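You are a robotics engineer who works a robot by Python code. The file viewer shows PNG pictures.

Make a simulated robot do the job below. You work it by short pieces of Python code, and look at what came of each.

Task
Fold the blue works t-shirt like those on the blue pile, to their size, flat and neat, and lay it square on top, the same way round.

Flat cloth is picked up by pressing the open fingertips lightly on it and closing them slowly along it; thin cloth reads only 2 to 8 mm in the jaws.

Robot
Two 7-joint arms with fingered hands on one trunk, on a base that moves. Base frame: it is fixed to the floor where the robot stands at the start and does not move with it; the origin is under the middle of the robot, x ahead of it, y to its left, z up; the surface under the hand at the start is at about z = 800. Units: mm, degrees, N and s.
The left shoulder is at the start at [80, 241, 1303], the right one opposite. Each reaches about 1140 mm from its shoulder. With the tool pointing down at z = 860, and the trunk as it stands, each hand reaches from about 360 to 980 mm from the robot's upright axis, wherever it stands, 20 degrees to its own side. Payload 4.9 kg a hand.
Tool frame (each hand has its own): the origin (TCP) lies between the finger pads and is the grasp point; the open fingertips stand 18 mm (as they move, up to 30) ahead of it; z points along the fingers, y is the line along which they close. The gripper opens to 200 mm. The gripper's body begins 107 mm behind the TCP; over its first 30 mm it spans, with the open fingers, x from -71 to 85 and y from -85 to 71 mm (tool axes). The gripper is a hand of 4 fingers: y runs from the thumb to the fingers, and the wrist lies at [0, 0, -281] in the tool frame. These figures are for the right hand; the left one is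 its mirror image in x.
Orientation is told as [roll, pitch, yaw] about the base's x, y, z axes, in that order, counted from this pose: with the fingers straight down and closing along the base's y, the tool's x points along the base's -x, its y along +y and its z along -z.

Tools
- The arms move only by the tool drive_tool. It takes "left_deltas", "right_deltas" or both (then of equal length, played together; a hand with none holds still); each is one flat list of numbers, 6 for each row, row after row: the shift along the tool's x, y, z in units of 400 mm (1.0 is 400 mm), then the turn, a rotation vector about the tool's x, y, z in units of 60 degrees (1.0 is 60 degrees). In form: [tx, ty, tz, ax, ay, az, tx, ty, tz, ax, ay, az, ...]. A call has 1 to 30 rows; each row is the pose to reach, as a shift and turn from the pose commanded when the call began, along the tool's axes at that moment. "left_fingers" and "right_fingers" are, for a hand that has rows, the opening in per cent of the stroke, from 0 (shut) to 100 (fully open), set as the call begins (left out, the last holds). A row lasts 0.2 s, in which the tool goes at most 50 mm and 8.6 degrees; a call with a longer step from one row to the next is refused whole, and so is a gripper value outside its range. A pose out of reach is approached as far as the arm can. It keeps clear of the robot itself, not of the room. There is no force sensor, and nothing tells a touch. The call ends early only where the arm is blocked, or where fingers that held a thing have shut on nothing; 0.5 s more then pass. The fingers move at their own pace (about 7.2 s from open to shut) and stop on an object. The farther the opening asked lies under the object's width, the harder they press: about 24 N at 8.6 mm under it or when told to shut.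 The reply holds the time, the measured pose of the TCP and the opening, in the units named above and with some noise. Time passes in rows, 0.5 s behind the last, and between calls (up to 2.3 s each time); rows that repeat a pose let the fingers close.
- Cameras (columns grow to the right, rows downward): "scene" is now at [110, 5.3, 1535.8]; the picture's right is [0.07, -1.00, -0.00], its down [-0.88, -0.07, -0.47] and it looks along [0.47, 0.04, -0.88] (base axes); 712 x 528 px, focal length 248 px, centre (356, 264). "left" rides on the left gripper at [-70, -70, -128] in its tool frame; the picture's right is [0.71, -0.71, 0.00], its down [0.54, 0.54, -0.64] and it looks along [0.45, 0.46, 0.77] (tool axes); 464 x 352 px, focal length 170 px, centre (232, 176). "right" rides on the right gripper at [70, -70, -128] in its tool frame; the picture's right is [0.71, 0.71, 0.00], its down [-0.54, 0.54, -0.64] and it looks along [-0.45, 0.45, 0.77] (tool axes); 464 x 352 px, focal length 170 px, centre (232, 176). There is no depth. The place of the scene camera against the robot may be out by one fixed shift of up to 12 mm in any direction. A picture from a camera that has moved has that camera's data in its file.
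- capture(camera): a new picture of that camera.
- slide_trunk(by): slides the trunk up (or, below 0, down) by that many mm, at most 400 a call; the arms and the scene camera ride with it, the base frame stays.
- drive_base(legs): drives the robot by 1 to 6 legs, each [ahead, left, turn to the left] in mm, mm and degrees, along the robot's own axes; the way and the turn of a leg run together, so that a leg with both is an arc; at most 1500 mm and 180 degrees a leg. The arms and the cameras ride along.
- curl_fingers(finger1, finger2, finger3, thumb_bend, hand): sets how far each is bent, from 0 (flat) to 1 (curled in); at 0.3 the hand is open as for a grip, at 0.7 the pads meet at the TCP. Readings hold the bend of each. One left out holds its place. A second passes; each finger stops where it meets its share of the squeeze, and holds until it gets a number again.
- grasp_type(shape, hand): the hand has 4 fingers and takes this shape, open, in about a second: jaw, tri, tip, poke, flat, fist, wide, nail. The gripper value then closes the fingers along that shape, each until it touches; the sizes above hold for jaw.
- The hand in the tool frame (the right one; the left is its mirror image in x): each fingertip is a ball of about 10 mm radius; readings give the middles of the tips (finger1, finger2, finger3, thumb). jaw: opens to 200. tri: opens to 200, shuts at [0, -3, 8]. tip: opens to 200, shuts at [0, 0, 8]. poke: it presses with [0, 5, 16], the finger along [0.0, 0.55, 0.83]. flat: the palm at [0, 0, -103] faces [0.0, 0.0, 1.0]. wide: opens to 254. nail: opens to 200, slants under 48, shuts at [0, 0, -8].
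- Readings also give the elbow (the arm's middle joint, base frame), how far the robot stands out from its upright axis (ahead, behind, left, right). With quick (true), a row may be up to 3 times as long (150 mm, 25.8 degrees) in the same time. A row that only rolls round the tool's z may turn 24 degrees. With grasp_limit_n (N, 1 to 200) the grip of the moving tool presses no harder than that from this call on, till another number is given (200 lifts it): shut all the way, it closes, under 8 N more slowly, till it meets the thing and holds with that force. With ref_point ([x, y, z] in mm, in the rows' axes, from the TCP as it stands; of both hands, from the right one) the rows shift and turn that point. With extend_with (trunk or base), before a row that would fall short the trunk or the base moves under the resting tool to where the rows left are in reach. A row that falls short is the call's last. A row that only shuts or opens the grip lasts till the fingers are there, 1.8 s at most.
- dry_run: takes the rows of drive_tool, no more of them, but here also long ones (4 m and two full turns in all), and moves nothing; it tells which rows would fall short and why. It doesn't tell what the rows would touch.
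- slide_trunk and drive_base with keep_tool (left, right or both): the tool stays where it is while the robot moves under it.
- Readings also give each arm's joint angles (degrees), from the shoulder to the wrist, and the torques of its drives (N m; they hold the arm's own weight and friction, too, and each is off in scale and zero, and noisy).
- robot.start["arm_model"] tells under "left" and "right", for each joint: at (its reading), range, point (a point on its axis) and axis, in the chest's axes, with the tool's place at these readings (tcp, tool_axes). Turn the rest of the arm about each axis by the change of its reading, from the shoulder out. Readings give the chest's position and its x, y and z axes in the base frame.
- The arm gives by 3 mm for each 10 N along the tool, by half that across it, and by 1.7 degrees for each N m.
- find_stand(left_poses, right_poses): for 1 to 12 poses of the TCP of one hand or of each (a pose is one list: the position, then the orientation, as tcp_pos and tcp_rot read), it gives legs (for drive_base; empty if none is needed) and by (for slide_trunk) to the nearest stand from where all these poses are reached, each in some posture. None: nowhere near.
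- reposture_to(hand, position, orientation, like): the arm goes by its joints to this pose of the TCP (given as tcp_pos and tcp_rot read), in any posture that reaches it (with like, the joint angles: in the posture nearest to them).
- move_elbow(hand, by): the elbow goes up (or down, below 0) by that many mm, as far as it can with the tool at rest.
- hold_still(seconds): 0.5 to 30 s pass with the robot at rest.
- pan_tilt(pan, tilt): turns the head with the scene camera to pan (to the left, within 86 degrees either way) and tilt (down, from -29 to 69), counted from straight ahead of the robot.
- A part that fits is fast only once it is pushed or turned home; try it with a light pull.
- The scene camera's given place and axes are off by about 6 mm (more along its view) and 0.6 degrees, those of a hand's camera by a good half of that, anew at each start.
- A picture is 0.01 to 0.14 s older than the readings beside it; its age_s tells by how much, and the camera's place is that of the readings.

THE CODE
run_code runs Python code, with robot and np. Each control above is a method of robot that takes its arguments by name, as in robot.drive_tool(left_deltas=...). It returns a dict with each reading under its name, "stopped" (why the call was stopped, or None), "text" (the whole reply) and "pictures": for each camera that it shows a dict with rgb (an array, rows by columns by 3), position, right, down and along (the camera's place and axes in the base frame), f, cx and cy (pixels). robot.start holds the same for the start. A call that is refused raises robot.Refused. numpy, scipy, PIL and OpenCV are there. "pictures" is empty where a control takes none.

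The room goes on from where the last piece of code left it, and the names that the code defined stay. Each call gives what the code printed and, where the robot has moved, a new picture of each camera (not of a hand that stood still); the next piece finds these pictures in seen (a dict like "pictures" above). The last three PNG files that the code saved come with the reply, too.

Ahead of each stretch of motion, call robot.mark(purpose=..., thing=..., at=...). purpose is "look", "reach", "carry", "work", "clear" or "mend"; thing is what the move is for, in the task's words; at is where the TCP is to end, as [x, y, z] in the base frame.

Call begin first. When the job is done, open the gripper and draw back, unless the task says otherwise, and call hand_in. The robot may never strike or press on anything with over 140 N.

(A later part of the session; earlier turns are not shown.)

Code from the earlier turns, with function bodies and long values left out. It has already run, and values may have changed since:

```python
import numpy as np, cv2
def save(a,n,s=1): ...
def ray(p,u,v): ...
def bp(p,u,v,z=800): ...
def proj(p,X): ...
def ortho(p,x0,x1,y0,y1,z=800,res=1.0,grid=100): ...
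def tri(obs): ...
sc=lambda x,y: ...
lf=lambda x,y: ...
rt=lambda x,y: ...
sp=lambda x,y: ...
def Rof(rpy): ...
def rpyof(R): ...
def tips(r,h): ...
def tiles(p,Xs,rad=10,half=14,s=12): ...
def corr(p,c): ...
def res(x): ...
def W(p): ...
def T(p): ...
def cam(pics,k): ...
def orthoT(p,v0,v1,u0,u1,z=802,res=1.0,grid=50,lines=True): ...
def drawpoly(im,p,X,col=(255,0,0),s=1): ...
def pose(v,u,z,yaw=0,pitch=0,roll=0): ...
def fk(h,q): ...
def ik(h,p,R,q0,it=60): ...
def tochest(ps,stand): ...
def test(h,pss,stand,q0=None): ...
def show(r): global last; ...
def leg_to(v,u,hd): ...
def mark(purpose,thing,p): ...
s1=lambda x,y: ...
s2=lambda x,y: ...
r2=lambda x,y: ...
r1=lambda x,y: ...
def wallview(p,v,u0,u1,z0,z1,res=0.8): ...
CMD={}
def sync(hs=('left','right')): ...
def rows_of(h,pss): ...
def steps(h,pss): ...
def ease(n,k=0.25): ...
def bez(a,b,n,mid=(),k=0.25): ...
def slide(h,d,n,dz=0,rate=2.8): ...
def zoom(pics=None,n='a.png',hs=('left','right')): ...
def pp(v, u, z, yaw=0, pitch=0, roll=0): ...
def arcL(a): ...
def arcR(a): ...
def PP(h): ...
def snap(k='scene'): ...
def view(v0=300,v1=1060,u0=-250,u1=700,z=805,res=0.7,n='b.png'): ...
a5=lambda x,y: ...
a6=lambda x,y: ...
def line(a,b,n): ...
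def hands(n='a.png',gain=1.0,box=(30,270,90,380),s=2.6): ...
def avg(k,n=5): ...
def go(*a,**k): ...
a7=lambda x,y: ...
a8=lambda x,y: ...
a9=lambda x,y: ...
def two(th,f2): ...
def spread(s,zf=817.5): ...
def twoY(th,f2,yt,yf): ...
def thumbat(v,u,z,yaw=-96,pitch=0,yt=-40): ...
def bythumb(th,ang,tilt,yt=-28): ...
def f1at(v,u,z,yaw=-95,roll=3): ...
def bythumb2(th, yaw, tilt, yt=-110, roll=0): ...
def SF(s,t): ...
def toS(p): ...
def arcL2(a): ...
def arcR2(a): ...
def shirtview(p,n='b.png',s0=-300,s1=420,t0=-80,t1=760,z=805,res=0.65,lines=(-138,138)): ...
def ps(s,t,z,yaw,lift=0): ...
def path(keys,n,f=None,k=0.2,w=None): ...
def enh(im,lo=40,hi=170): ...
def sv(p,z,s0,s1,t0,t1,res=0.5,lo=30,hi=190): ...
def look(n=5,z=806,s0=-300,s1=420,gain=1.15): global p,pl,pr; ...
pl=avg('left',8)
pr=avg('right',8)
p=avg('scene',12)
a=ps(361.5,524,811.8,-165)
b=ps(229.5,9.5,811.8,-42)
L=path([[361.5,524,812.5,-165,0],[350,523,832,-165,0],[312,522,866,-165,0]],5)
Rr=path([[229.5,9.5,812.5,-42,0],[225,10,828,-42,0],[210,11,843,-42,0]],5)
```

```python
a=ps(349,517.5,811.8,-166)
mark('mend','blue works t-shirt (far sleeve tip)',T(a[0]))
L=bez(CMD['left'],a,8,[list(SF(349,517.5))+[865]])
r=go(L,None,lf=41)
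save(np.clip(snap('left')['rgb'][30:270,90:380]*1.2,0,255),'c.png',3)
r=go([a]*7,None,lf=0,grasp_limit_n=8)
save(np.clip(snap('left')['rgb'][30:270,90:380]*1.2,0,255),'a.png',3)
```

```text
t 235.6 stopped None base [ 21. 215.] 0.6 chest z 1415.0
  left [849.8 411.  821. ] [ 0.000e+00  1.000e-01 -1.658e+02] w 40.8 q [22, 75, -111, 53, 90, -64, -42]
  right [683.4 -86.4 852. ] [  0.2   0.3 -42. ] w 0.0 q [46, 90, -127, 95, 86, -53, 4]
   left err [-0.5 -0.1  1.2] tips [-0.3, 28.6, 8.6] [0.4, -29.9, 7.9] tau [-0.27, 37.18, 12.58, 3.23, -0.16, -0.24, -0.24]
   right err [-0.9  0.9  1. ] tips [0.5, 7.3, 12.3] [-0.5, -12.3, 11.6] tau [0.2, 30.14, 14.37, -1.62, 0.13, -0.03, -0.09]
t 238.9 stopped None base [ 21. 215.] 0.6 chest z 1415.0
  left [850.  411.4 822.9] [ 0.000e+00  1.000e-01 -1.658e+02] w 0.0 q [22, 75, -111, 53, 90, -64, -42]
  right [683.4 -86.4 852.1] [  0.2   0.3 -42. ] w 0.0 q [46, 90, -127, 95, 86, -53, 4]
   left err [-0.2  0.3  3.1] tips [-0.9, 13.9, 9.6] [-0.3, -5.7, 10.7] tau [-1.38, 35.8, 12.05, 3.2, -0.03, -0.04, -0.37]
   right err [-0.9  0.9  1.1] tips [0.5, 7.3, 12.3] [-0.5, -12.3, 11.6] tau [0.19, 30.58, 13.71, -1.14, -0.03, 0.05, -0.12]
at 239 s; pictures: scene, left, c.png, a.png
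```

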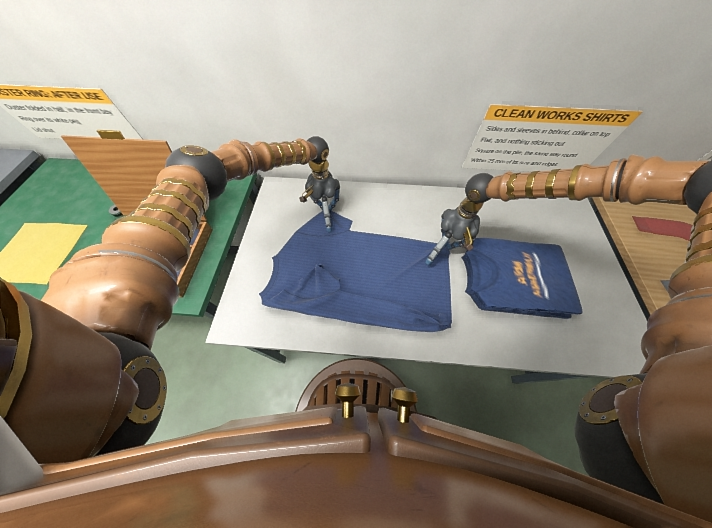

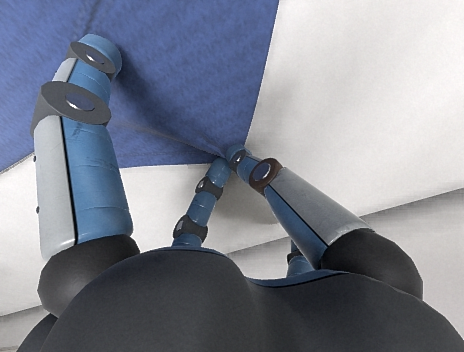

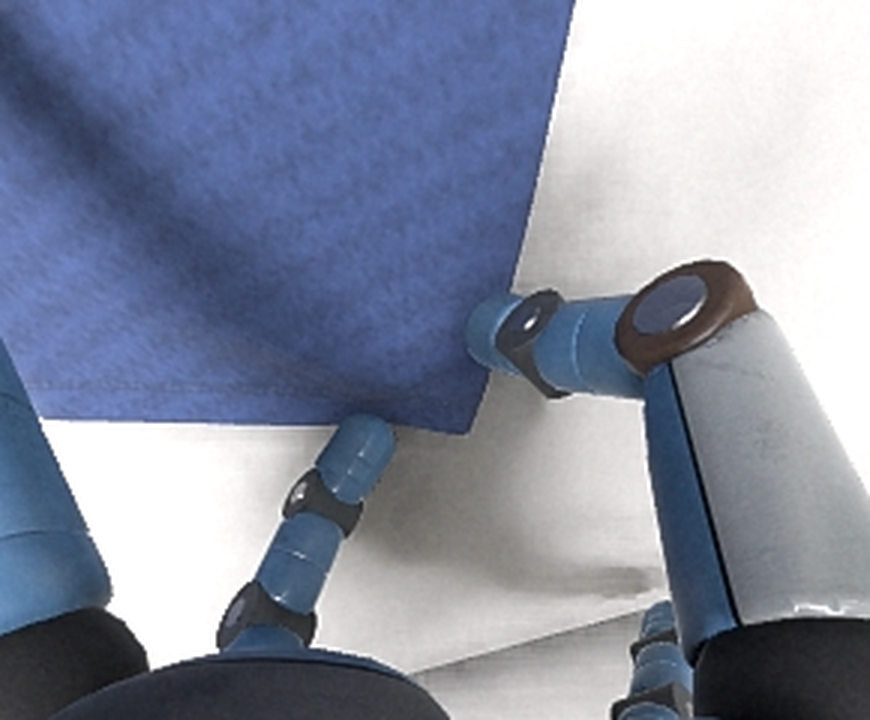

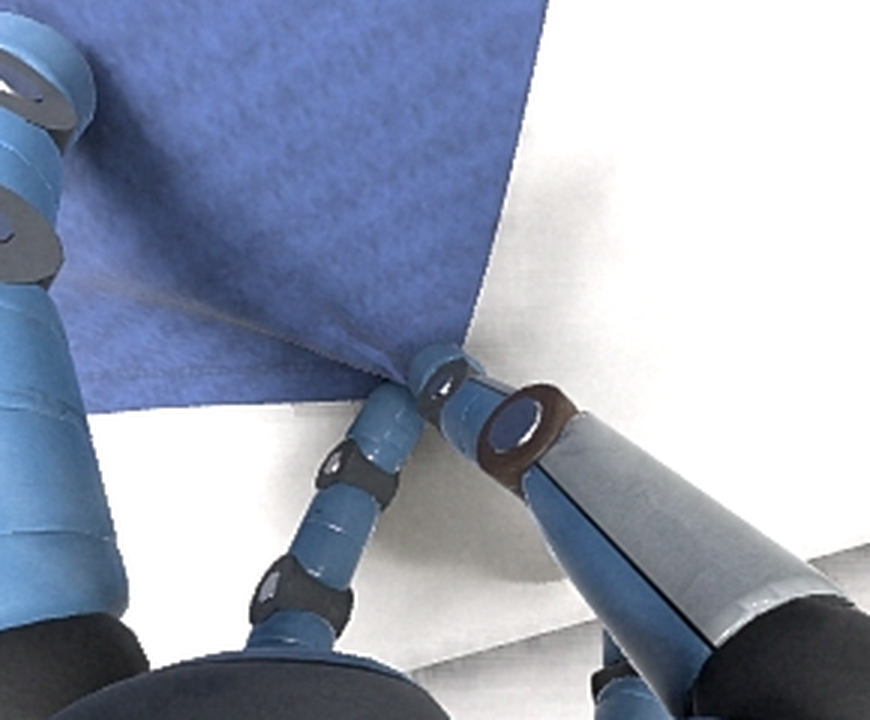

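```python
L=path([[349,517.5,813,-166,0],[322,516,845,-166,0],[275,515,890,-166,0],[215,514,947,-166,0],[158,513,988,-166,0]],11)
Rr=path([[210,11,843,-42,0],[208,11,845,-42,0],[198,12,853,-42,0],[180,13,868,-42,1],[158,14,882,-42,2]],11)
print(steps('left',L),steps('right',Rr))
mark('work','blue works t-shirt (far flap)',list(SF(-10,516))+[845])
r=go(L,Rr)
look(s0=-160,s1=450)
```

```text
(np.float64(37.3), np.float64(0.0)) (np.float64(11.1), np.float64(0.5))
t 241.7 stopped None base [ 21. 215.] 0.6 chest z 1415.2
  left [658.2 417.  996.8] [ 0.000e+00 -1.000e-01 -1.658e+02] w 0.0 q [44, 94, -110, 109, 86, -69, -12]
  right [631.7 -80.4 890.7] [ -0.2  -1.8 -42. ] w 0.0 q [48, 96, -128, 108, 80, -52, 14]
   left err [-1.   0.2  0.8] tips [-0.2, 12.6, 10.9] [-0.3, -5.7, 10.7] tau [-0.24, 29.64, 17.1, 4.06, -0.14, -0.44, -0.36]
   right err [-0.6  0.9  0.7] tips [0.5, 7.3, 12.3] [-0.5, -12.3, 11.6] tau [0.91, 28.47, 13.31, -1.6, 0.02, -0.1, -0.22]
at 242 s; pictures: scene, right, left, b.png, a.png
```

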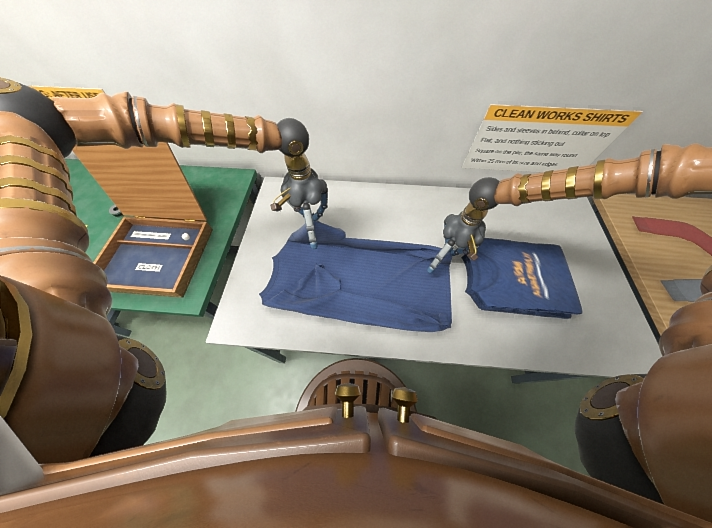

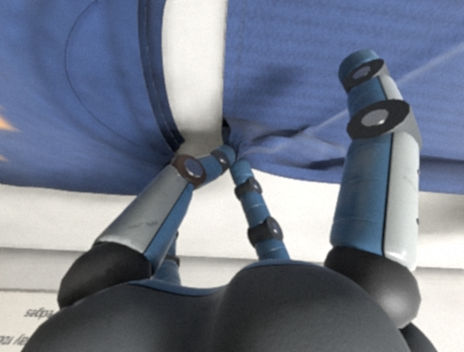

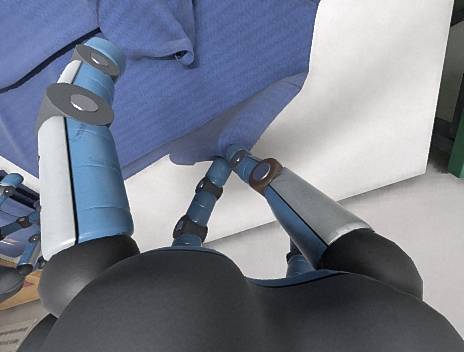

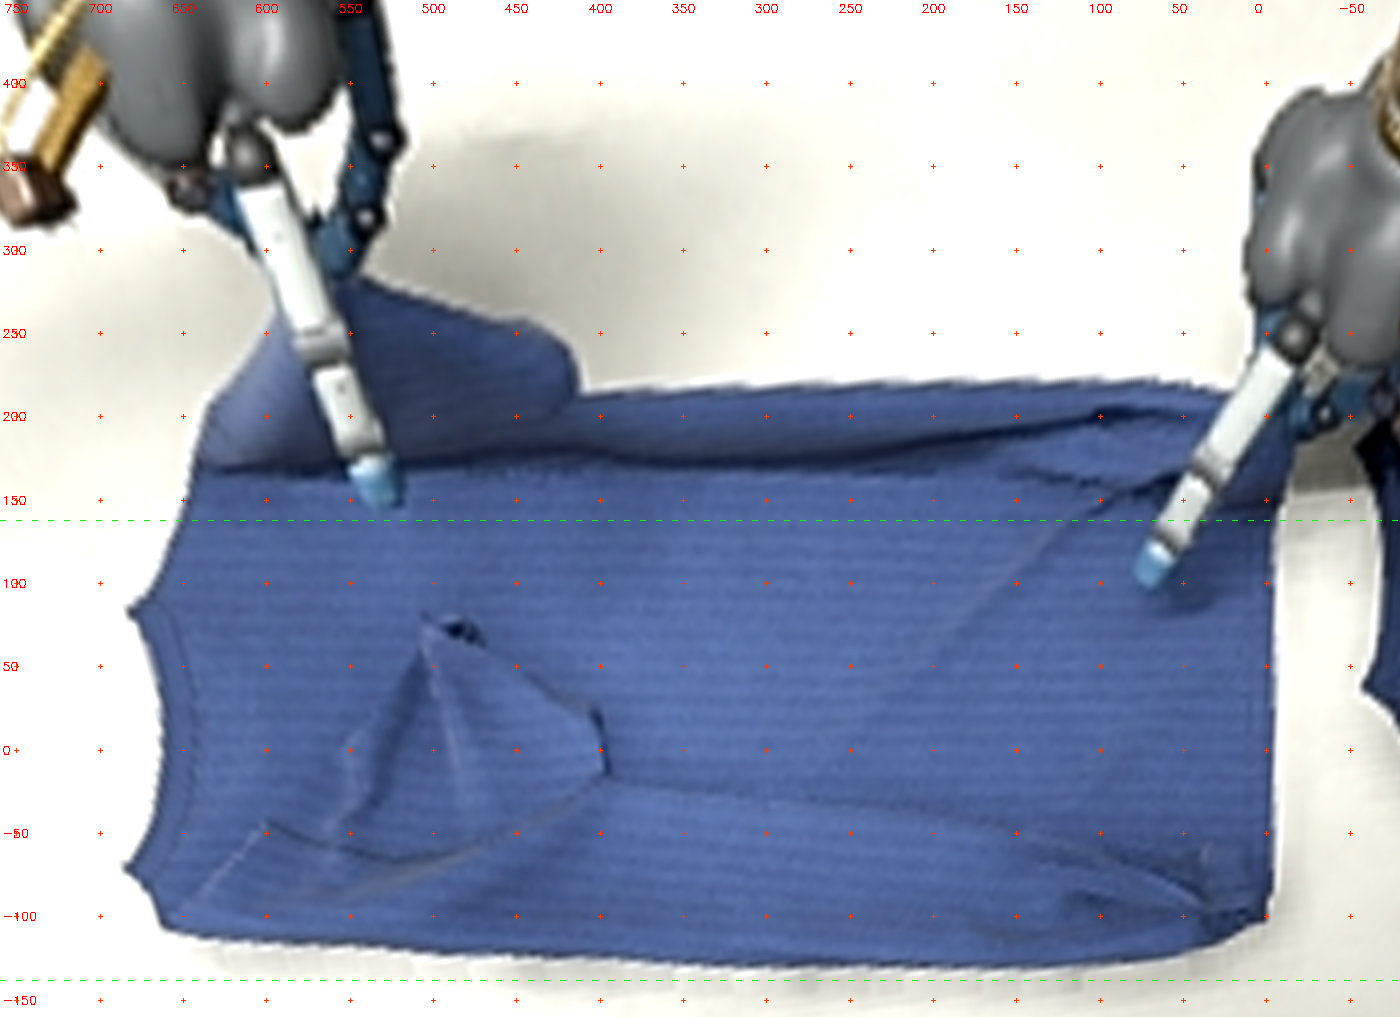

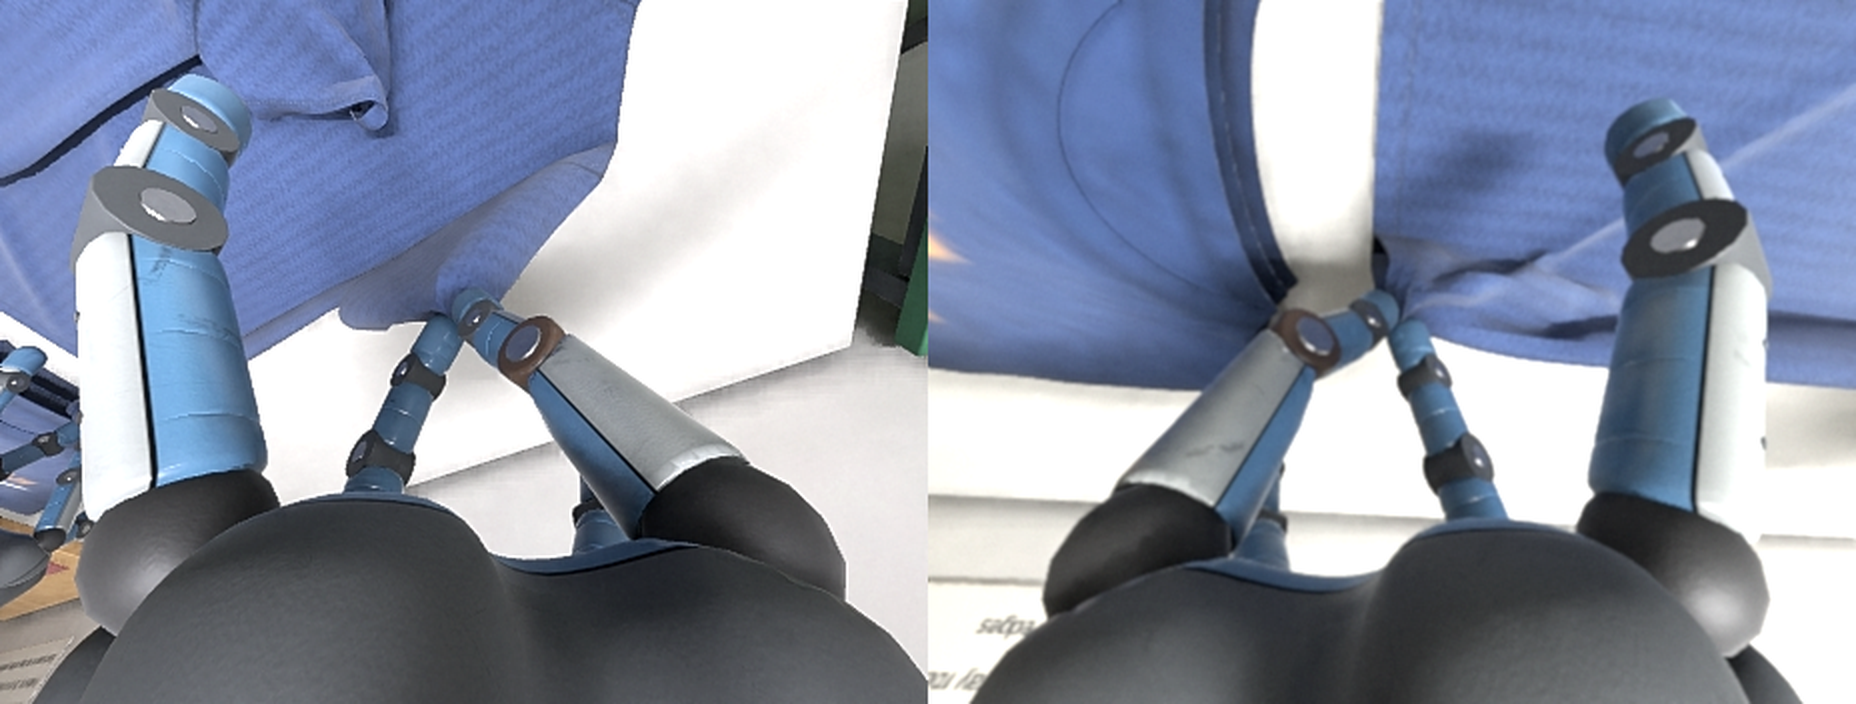

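```python
L=path([[158,513,988,-166,0],[118,518,966,-166,0],[78,519,927,-166,0],[42,519,887,-166,0]],9)
Rr=path([[158,14,882,-42,2],[142,7,881,-42,4],[124,6,872,-42,6],[108,6,860,-42,8]],9)
print(steps('left',L),steps('right',Rr))
print([T(Rr[-1][0]+Rr[-1][1]@np.array(x)).round() for x in ([116,0,6],[-116,0,6])])
r=go(L,Rr)
look(s0=-160,s1=330)
```

```text
(np.float64(22.7), np.float64(0.0)) (np.float64(8.4), np.float64(0.8))
[array([497., -10., 846.]), array([ 667., -163.,  878.])]
t 244.4 stopped None base [ 21. 215.] 0.6 chest z 1413.7
  left [542.5 429.3 896.2] [ 1.000e-01 -1.000e-01 -1.658e+02] w 0.0 q [50, 87, -122, 121, 69, -65, 0]
  right [580.5 -84.8 868.6] [  0.1  -7.7 -41.8] w 0.0 q [52, 92, -130, 118, 62, -57, 28]
   left err [-1.3  0.3  1.2] tips [-0.6, 13.0, 10.2] [-0.3, -5.7, 10.7] tau [-0.72, 27.86, 13.93, 7.06, -0.08, -0.34, -0.34]
   right err [-0.8  1.3  0.7] tips [0.5, 7.3, 12.3] [-0.5, -12.3, 11.6] tau [0.76, 27.14, 13.36, 0.62, -0.15, -0.23, -0.06]
at 245 s; pictures: scene, right, left, b.png, a.png
```

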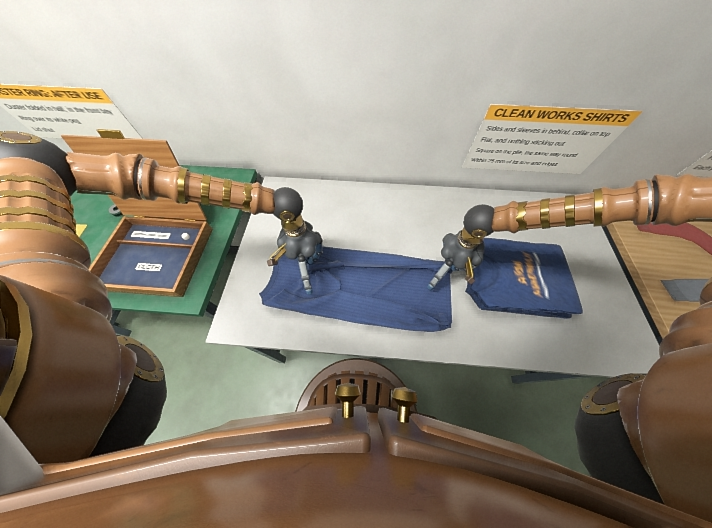

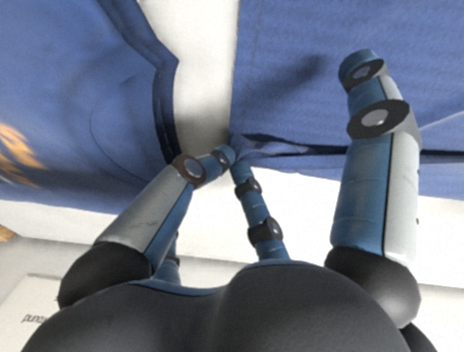

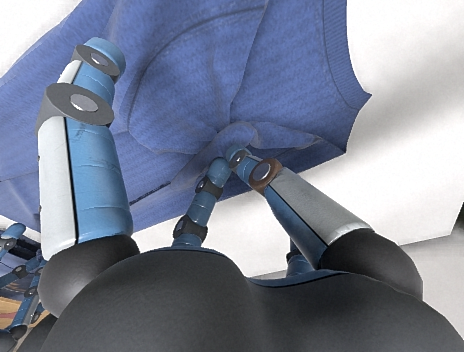

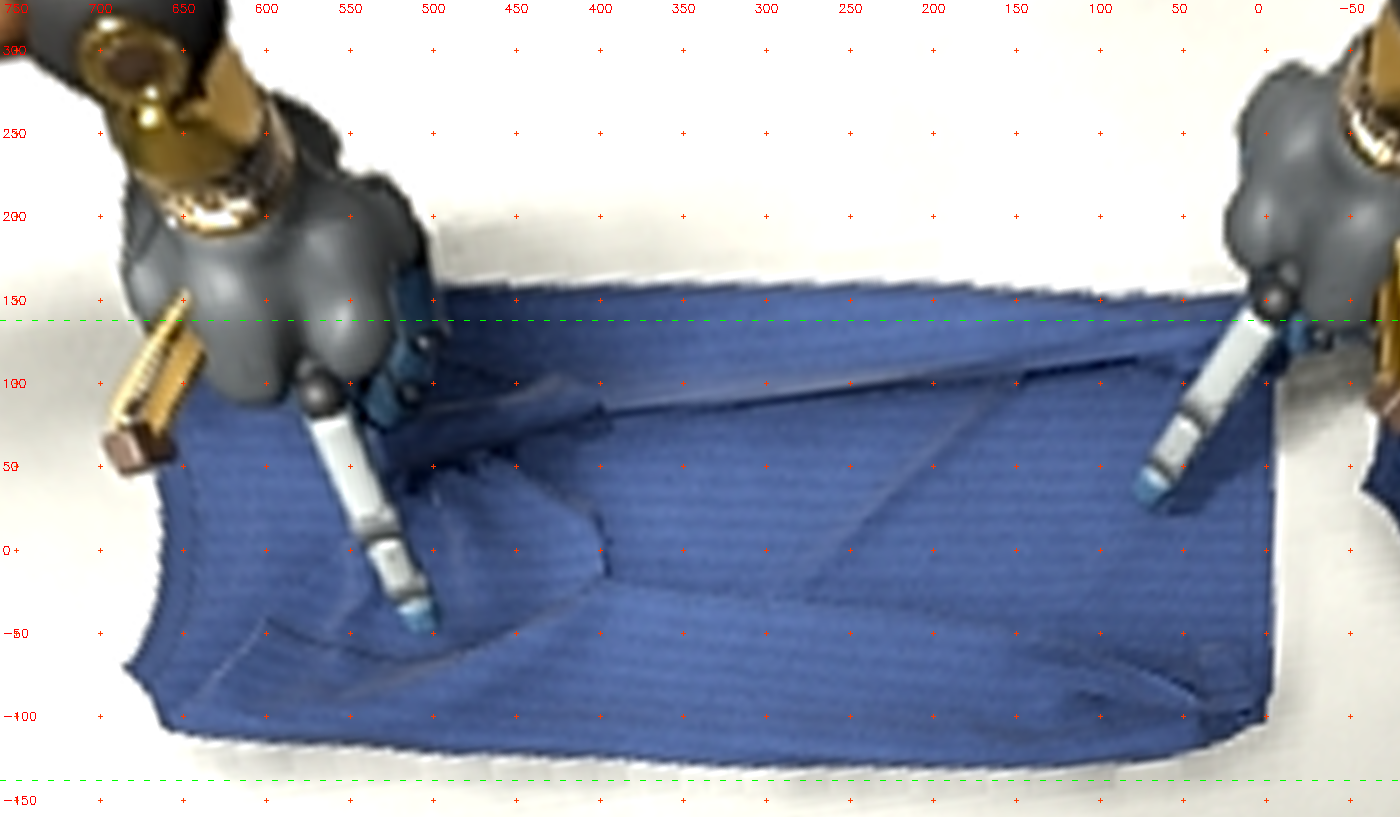

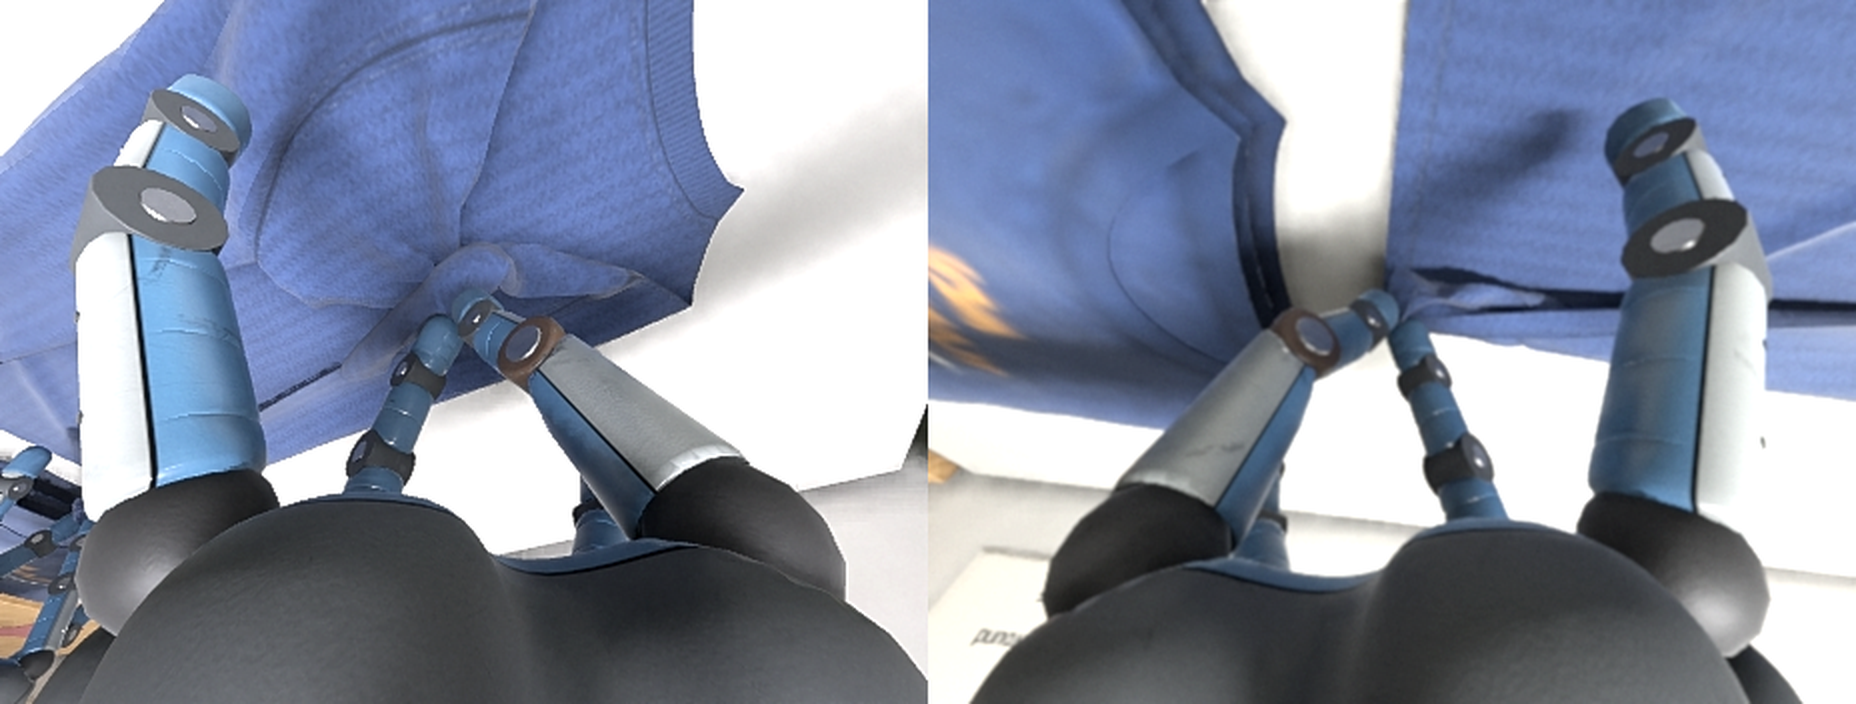

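```python
save(np.hstack([sv(pl,z,-150,200,350,720,0.42,20,230) for z in (804,815)]),'a.png')
print(toS(T(pl['position'])),pl['position'][2])
```

```text
[-44.4216762  564.55766116] 1023.6897152163685
at 245 s; pictures: a.png
```

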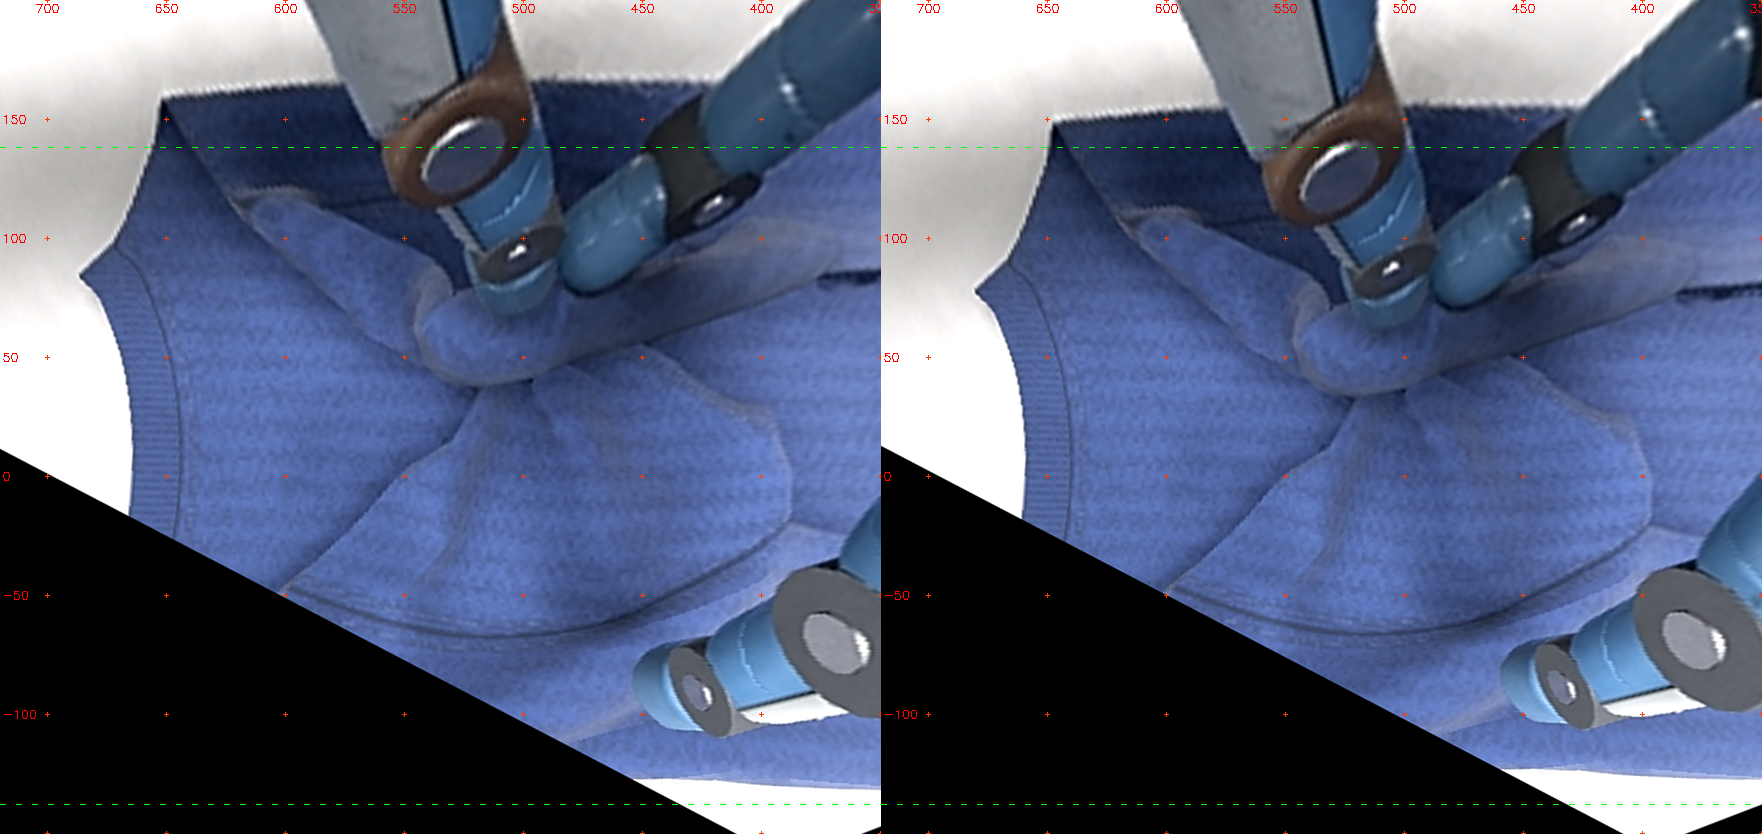

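```python
L=path([[42,519,887,-166,0],[28,519,868,-194,0],[14,519,849,-222,0]],9,k=0.15)
Rr=path([[108,6,860,-42,8],[96,7,850,-17,4],[85,8,839,8,0]],9,k=0.15)
print(steps('left',L),steps('right',Rr))
r=go(L,Rr)
look(s0=-160,s1=330)
```

```text
(np.float64(5.9), np.float64(7.1)) (np.float64(3.9), np.float64(6.4))
t 248.0 stopped None base [ 21. 215.] 0.6 chest z 1415.7
  left [514.9 430.4 857.3] [ 0.000e+00 -1.000e-01  1.382e+02] w 0.0 q [44, 91, -132, 121, 65, -54, -48]
  right [558.7 -82.5 847.9] [0.2 0.1 7.9] w 0.0 q [54, 90, -131, 114, 70, -53, -30]
   left err [-0.9 -0.1  0.3] tips [0.5, 13.2, 9.9] [-0.3, -5.7, 10.7] tau [-1.26, 27.73, 12.35, 7.73, -0.05, -0.31, -0.35]
   right err [-0.6  1.1  0.9] tips [0.8, 6.6, 11.8] [-0.1, -11.8, 12.0] tau [0.84, 26.95, 12.71, 1.16, -0.02, -0.12, 0.0]
at 248 s; pictures: scene, right, left, b.png, a.png
```

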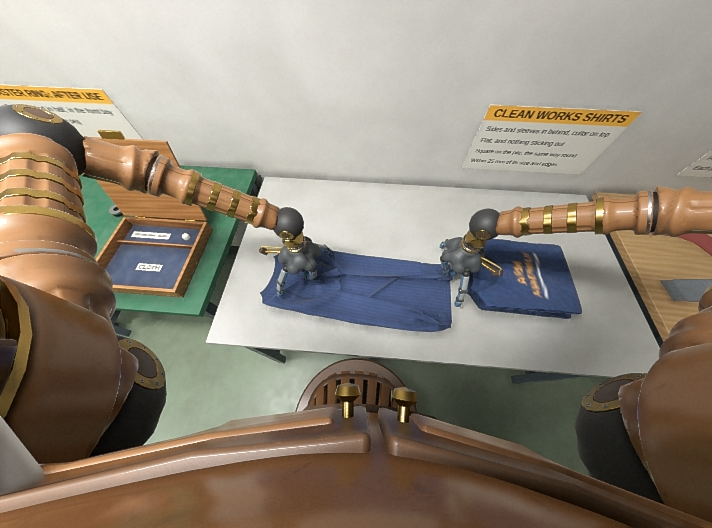

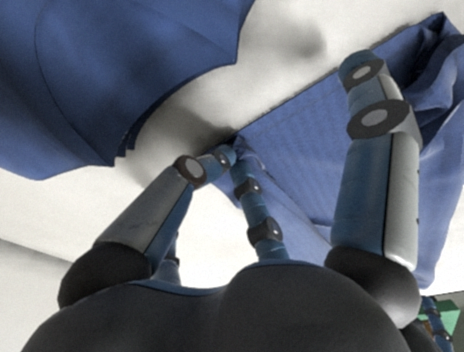

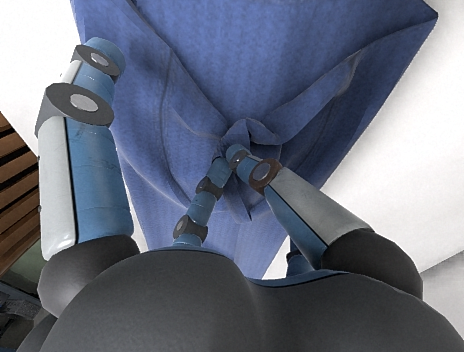

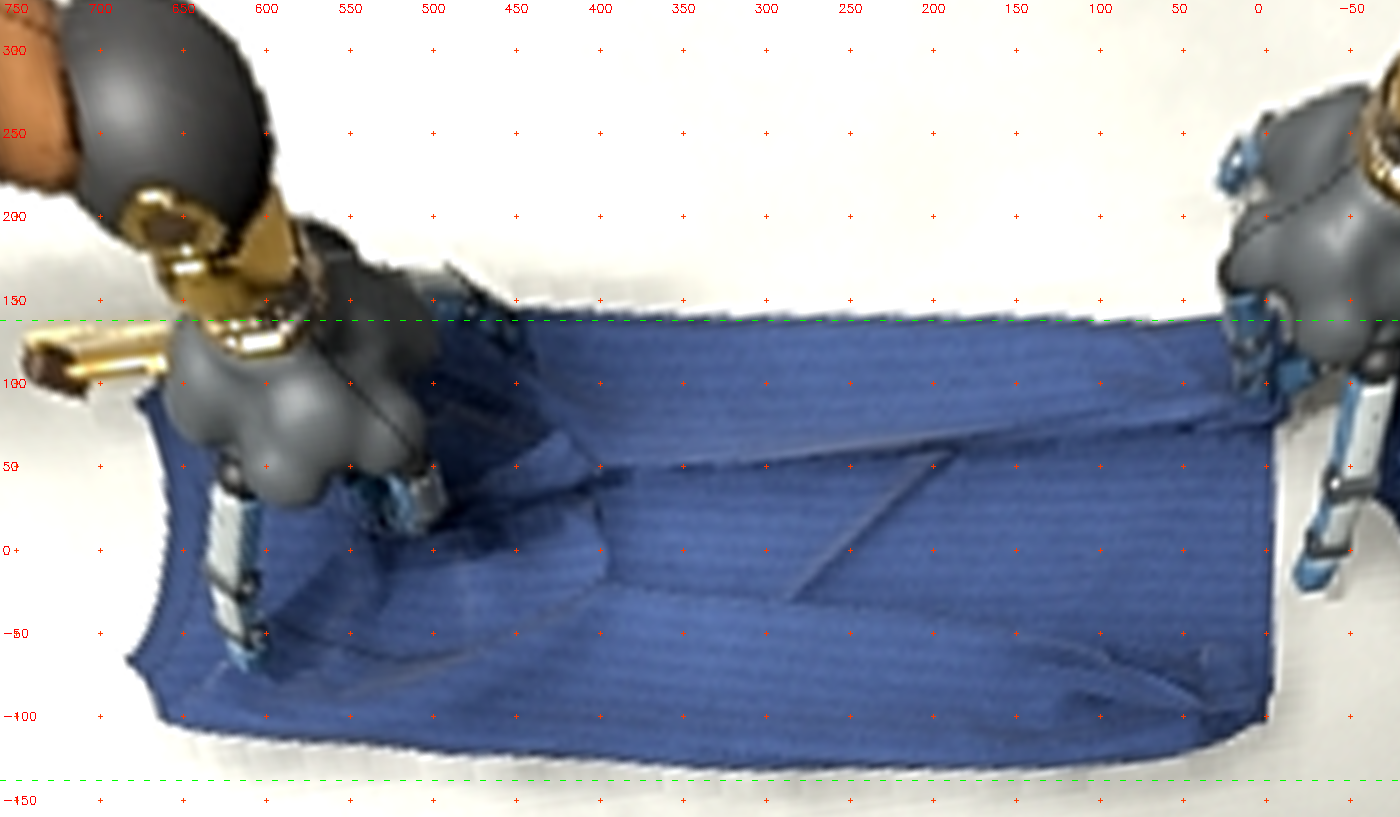

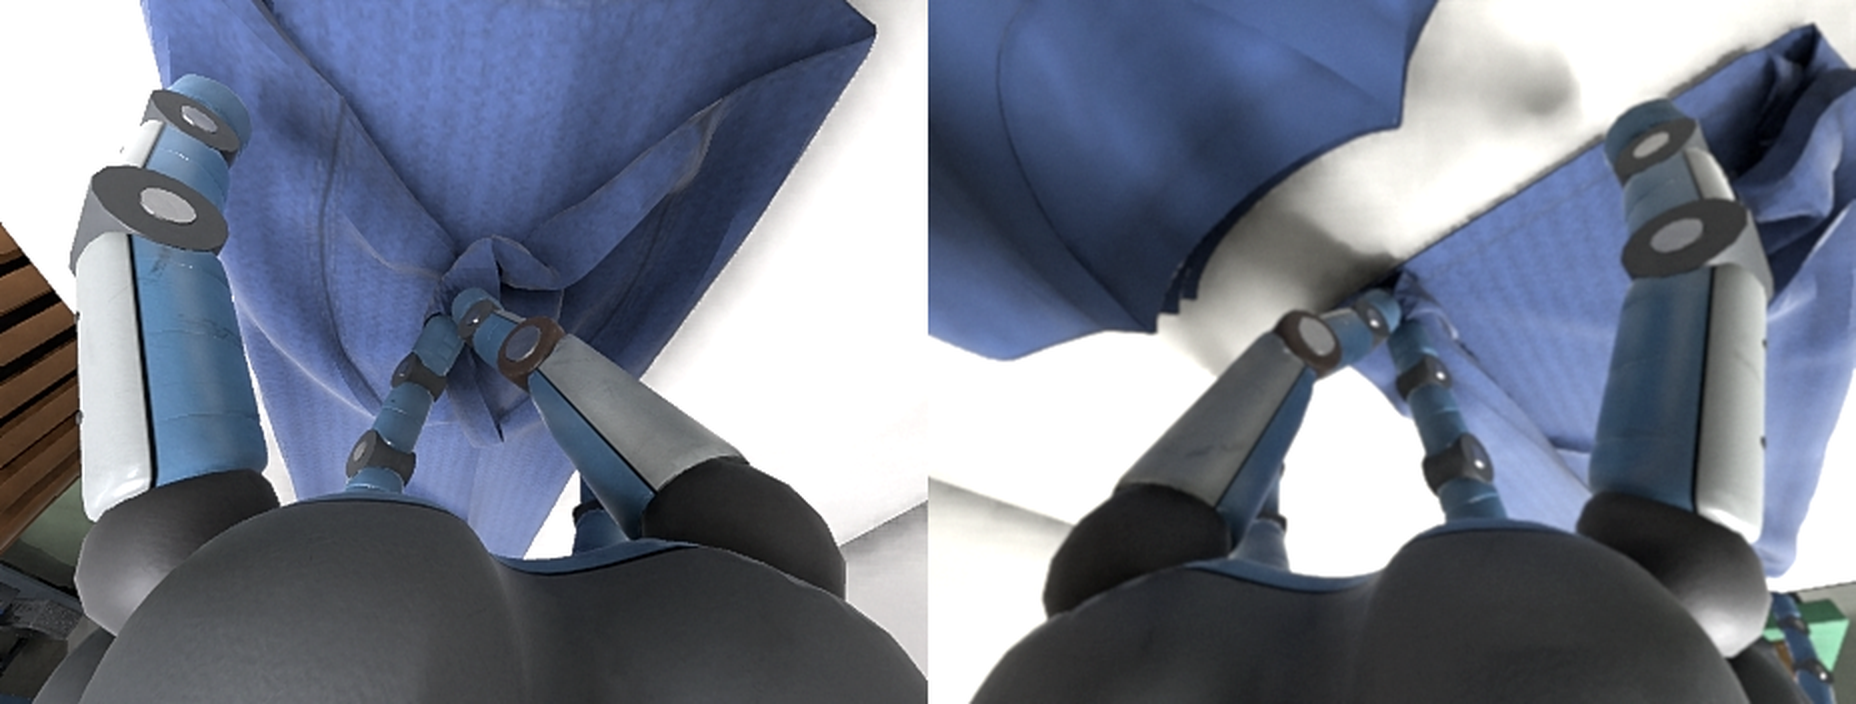

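```python
save(np.hstack([sv(pl,z,-150,200,330,720,0.42,20,230) for z in (804,812)]),'a.png')
save(np.hstack([sv(pr,z,-150,200,-50,300,0.42,20,230) for z in (804,812)]),'b.png')
print(toS(T(pl['position'])),pl['position'][2])
```

```text
[  2.87115419 614.76994711] 985.2880551037629
at 248 s; pictures: a.png, b.png
```

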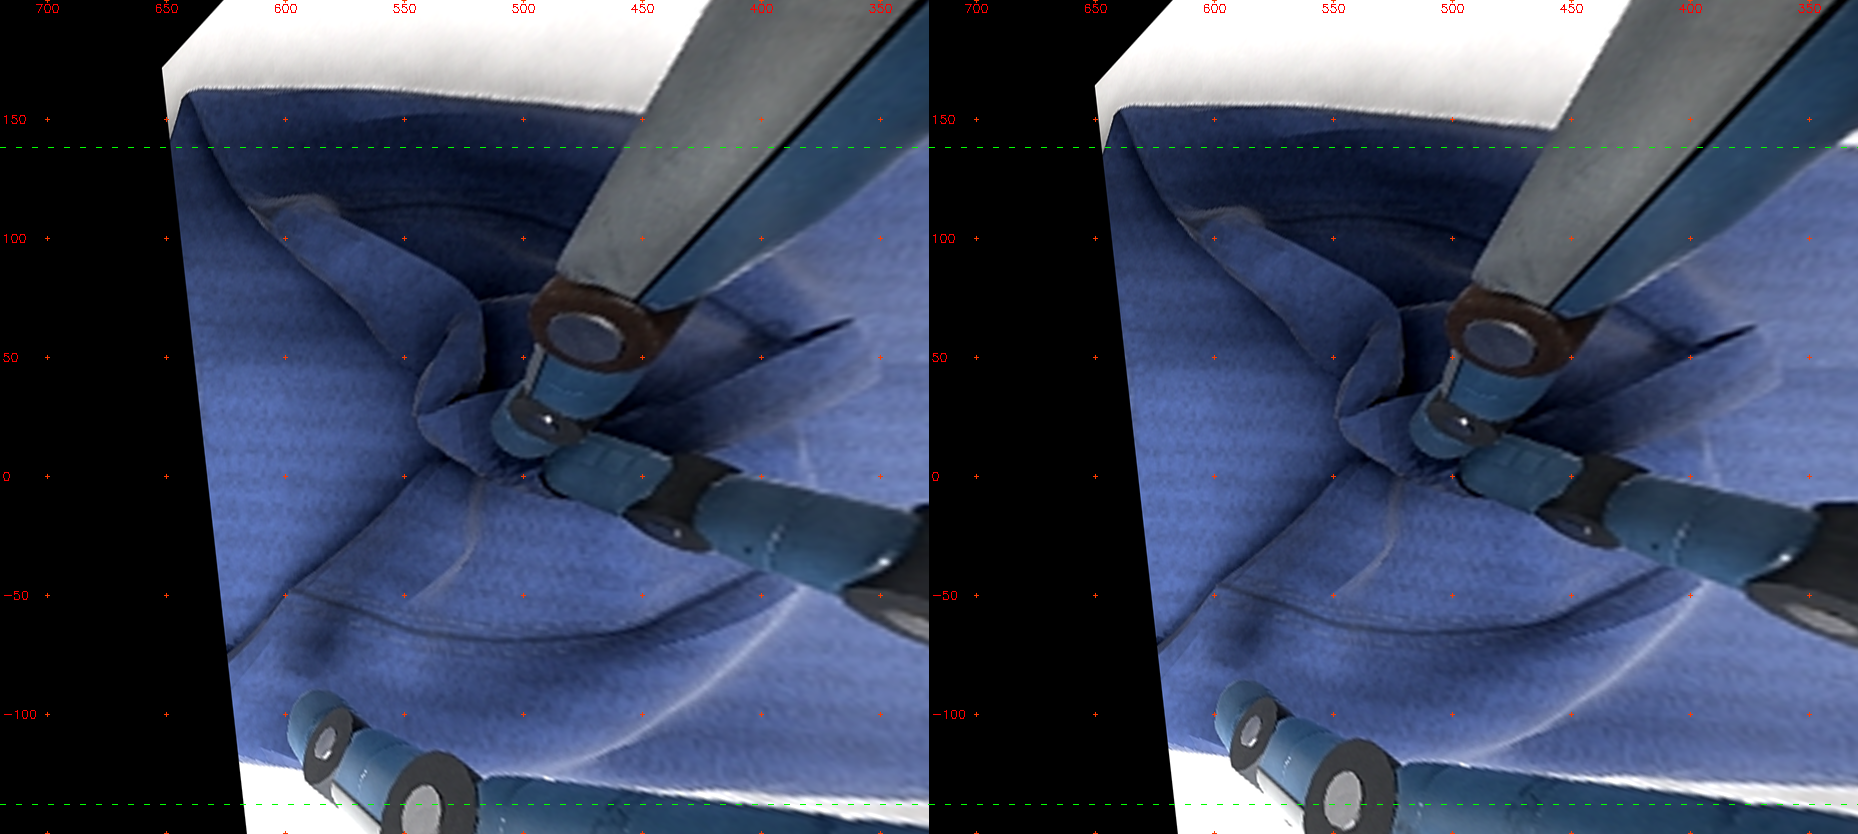

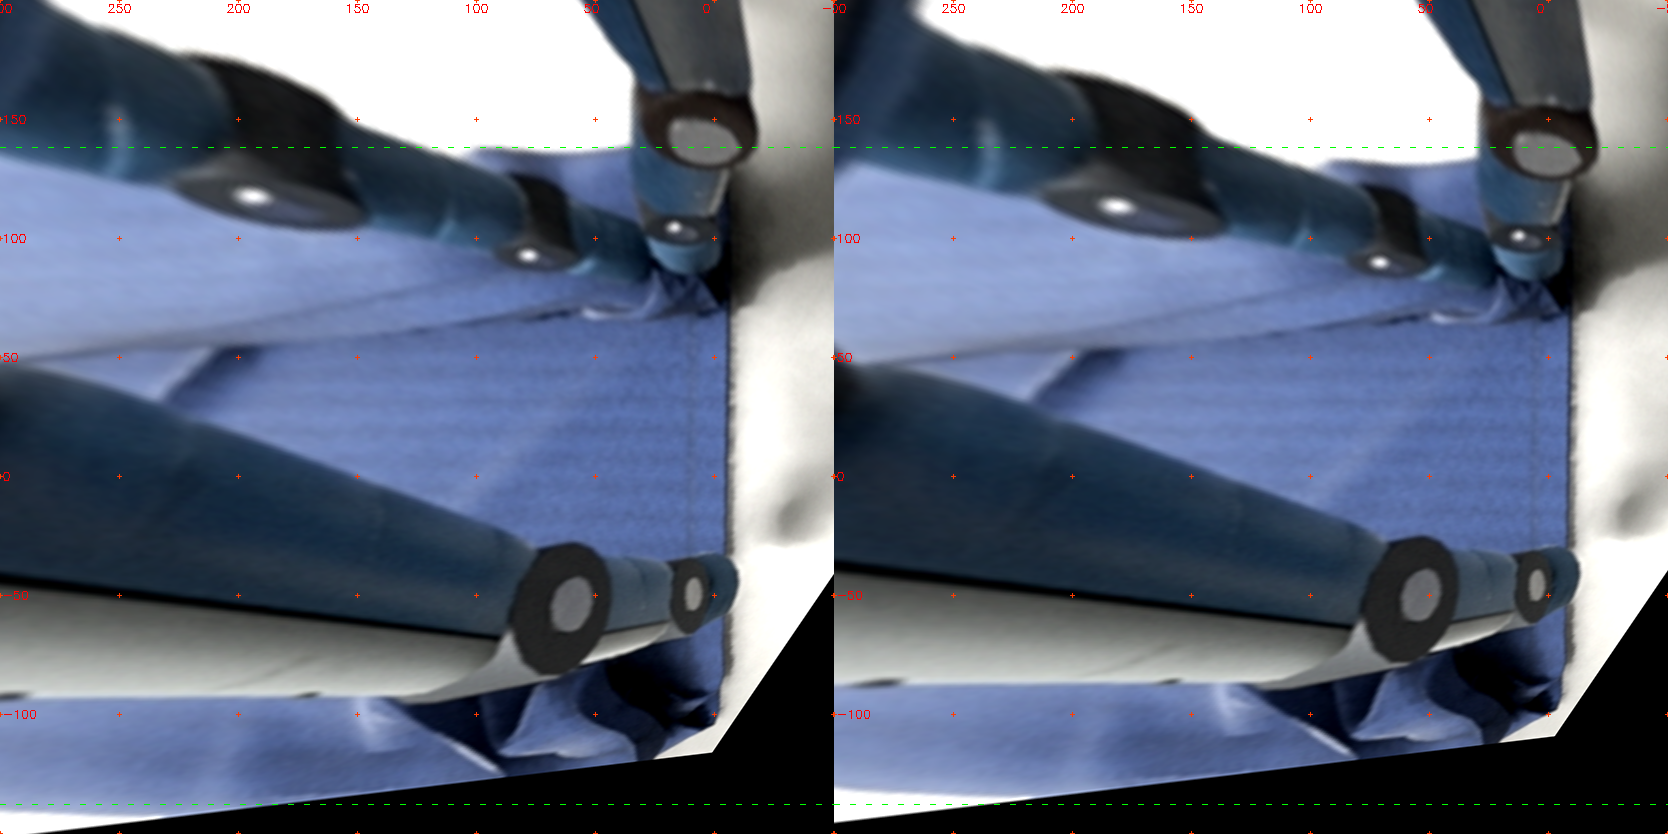

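```python
mark('clear','blue works t-shirt (far flap)',list(SF(0,500))+[910])
r=go(line(CMD['left'],ps(16,516,849,-222),4),line(CMD['right'],ps(86,10,839,8),4),lf=40,rf=40)
L=path([[16,516,849,-222,0],[4,512,885,-218,0],[-30,440,935,-200,0],[-80,200,940,-172,0],[-92,40,905,-160,0]],18,k=0.2,w=[0,.1,.3,.7,1])
Rr=path([[86,10,839,8,0],[84,10,868,9,0],[100,10,895,14,0],[118,12,900,20,0],[120,12,900,20,0]],18,k=0.2,w=[0,.1,.3,.7,1])
print(steps('left',L),steps('right',Rr))
go(L,Rr,dry=True)
```

```text
t 249.9 stopped None base [ 21. 215.] 0.6 chest z 1415.7
  left [517.2 427.3 857.1] [ 0.000e+00 -1.000e-01  1.382e+02] w 40.8 q [44, 91, -132, 121, 66, -54, -48]
  right [559.6 -80.6 847.4] [0.1 0.1 8. ] w 39.2 q [54, 90, -131, 114, 70, -53, -30]
   left err [-0.4 -0.1  0.1] tips [0.2, 30.6, 8.0] [0.1, -29.9, 7.7] tau [0.21, 27.94, 12.41, 7.18, -0.1, -0.37, -0.32]
   right err [-0.8  1.   0.4] tips [0.9, 30.4, 8.1] [0.0, -30.2, 7.7] tau [0.01, 26.5, 12.02, 1.12, -0.17, 0.05, -0.02]
(np.float64(44.2), np.float64(6.7)) (np.float64(13.1), np.float64(1.9))
[(np.float64(44.2), np.float64(6.7)), (np.float64(13.1), np.float64(1.9))]
every row is in reach
left fingertips at the last pose, as now bent (base frame): [[193.0, -179.0, 926.0], [338.0, -214.0, 906.0], [485.0, -190.0, 927.0], [340.0, -154.0, 906.0]]
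right fingertips at the last pose, as now bent (base frame): [[376.0, -294.0, 919.0], [520.0, -270.0, 901.0], [665.0, -305.0, 922.0], [518.0, -330.0, 901.0]]
at 250 s; pictures: scene, right, left
```

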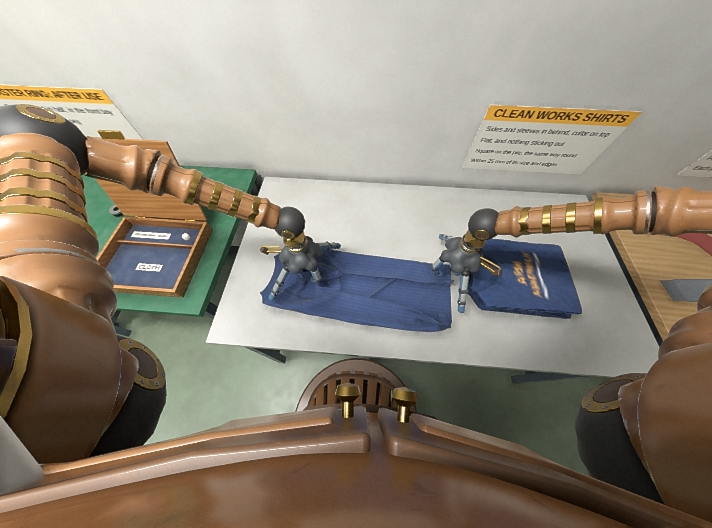

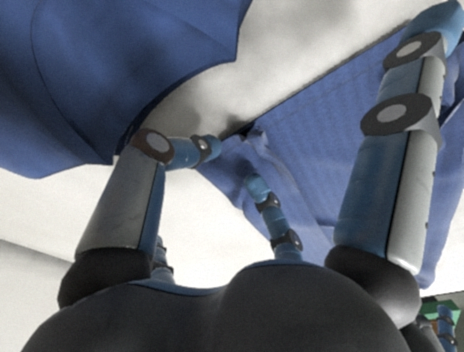

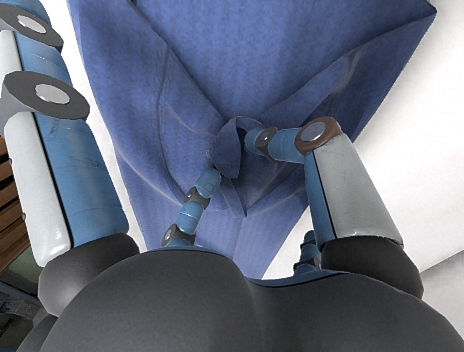

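```python
L=path([[16,516,849,-222,0],[-4,502,846,-222,0],[-30,486,846,-222,0],[-52,460,875,-215,0],[-70,380,925,-198,0]],12,k=0.2,w=[0,.22,.45,.68,1])
Rr=path([[86,10,839,8,0],[84,10,868,9,0],[100,10,895,14,0],[118,12,900,20,0]],12,k=0.2)
print(steps('left',L),steps('right',Rr))
r=go(L,Rr)
look(s0=-200,s1=250)
```

```text
(np.float64(30.6), np.float64(5.4)) (np.float64(10.8), np.float64(1.8))
t 252.9 stopped None base [ 21. 215.] 0.6 chest z 1415.4
  left [423.5 295.7 933.9] [ -0.2   0.  162. ] w 40.9 q [35, 84, -120, 135, 64, -74, -3]
  right [591.9 -81.  908.6] [ 0.3  0.  20. ] w 39.2 q [53, 96, -126, 115, 79, -54, -47]
   left err [-1.  -0.5  0.9] tips [0.2, 30.6, 8.0] [0.1, -29.9, 7.7] tau [-0.27, 24.02, 13.16, 8.57, -0.09, -0.24, -0.44]
   right err [-0.6  0.3  0.6] tips [0.9, 30.4, 8.1] [0.0, -30.2, 7.7] tau [0.39, 27.51, 12.75, -0.36, -0.12, 0.01, -0.06]
at 253 s; pictures: scene, right, left, b.png, a.png
```

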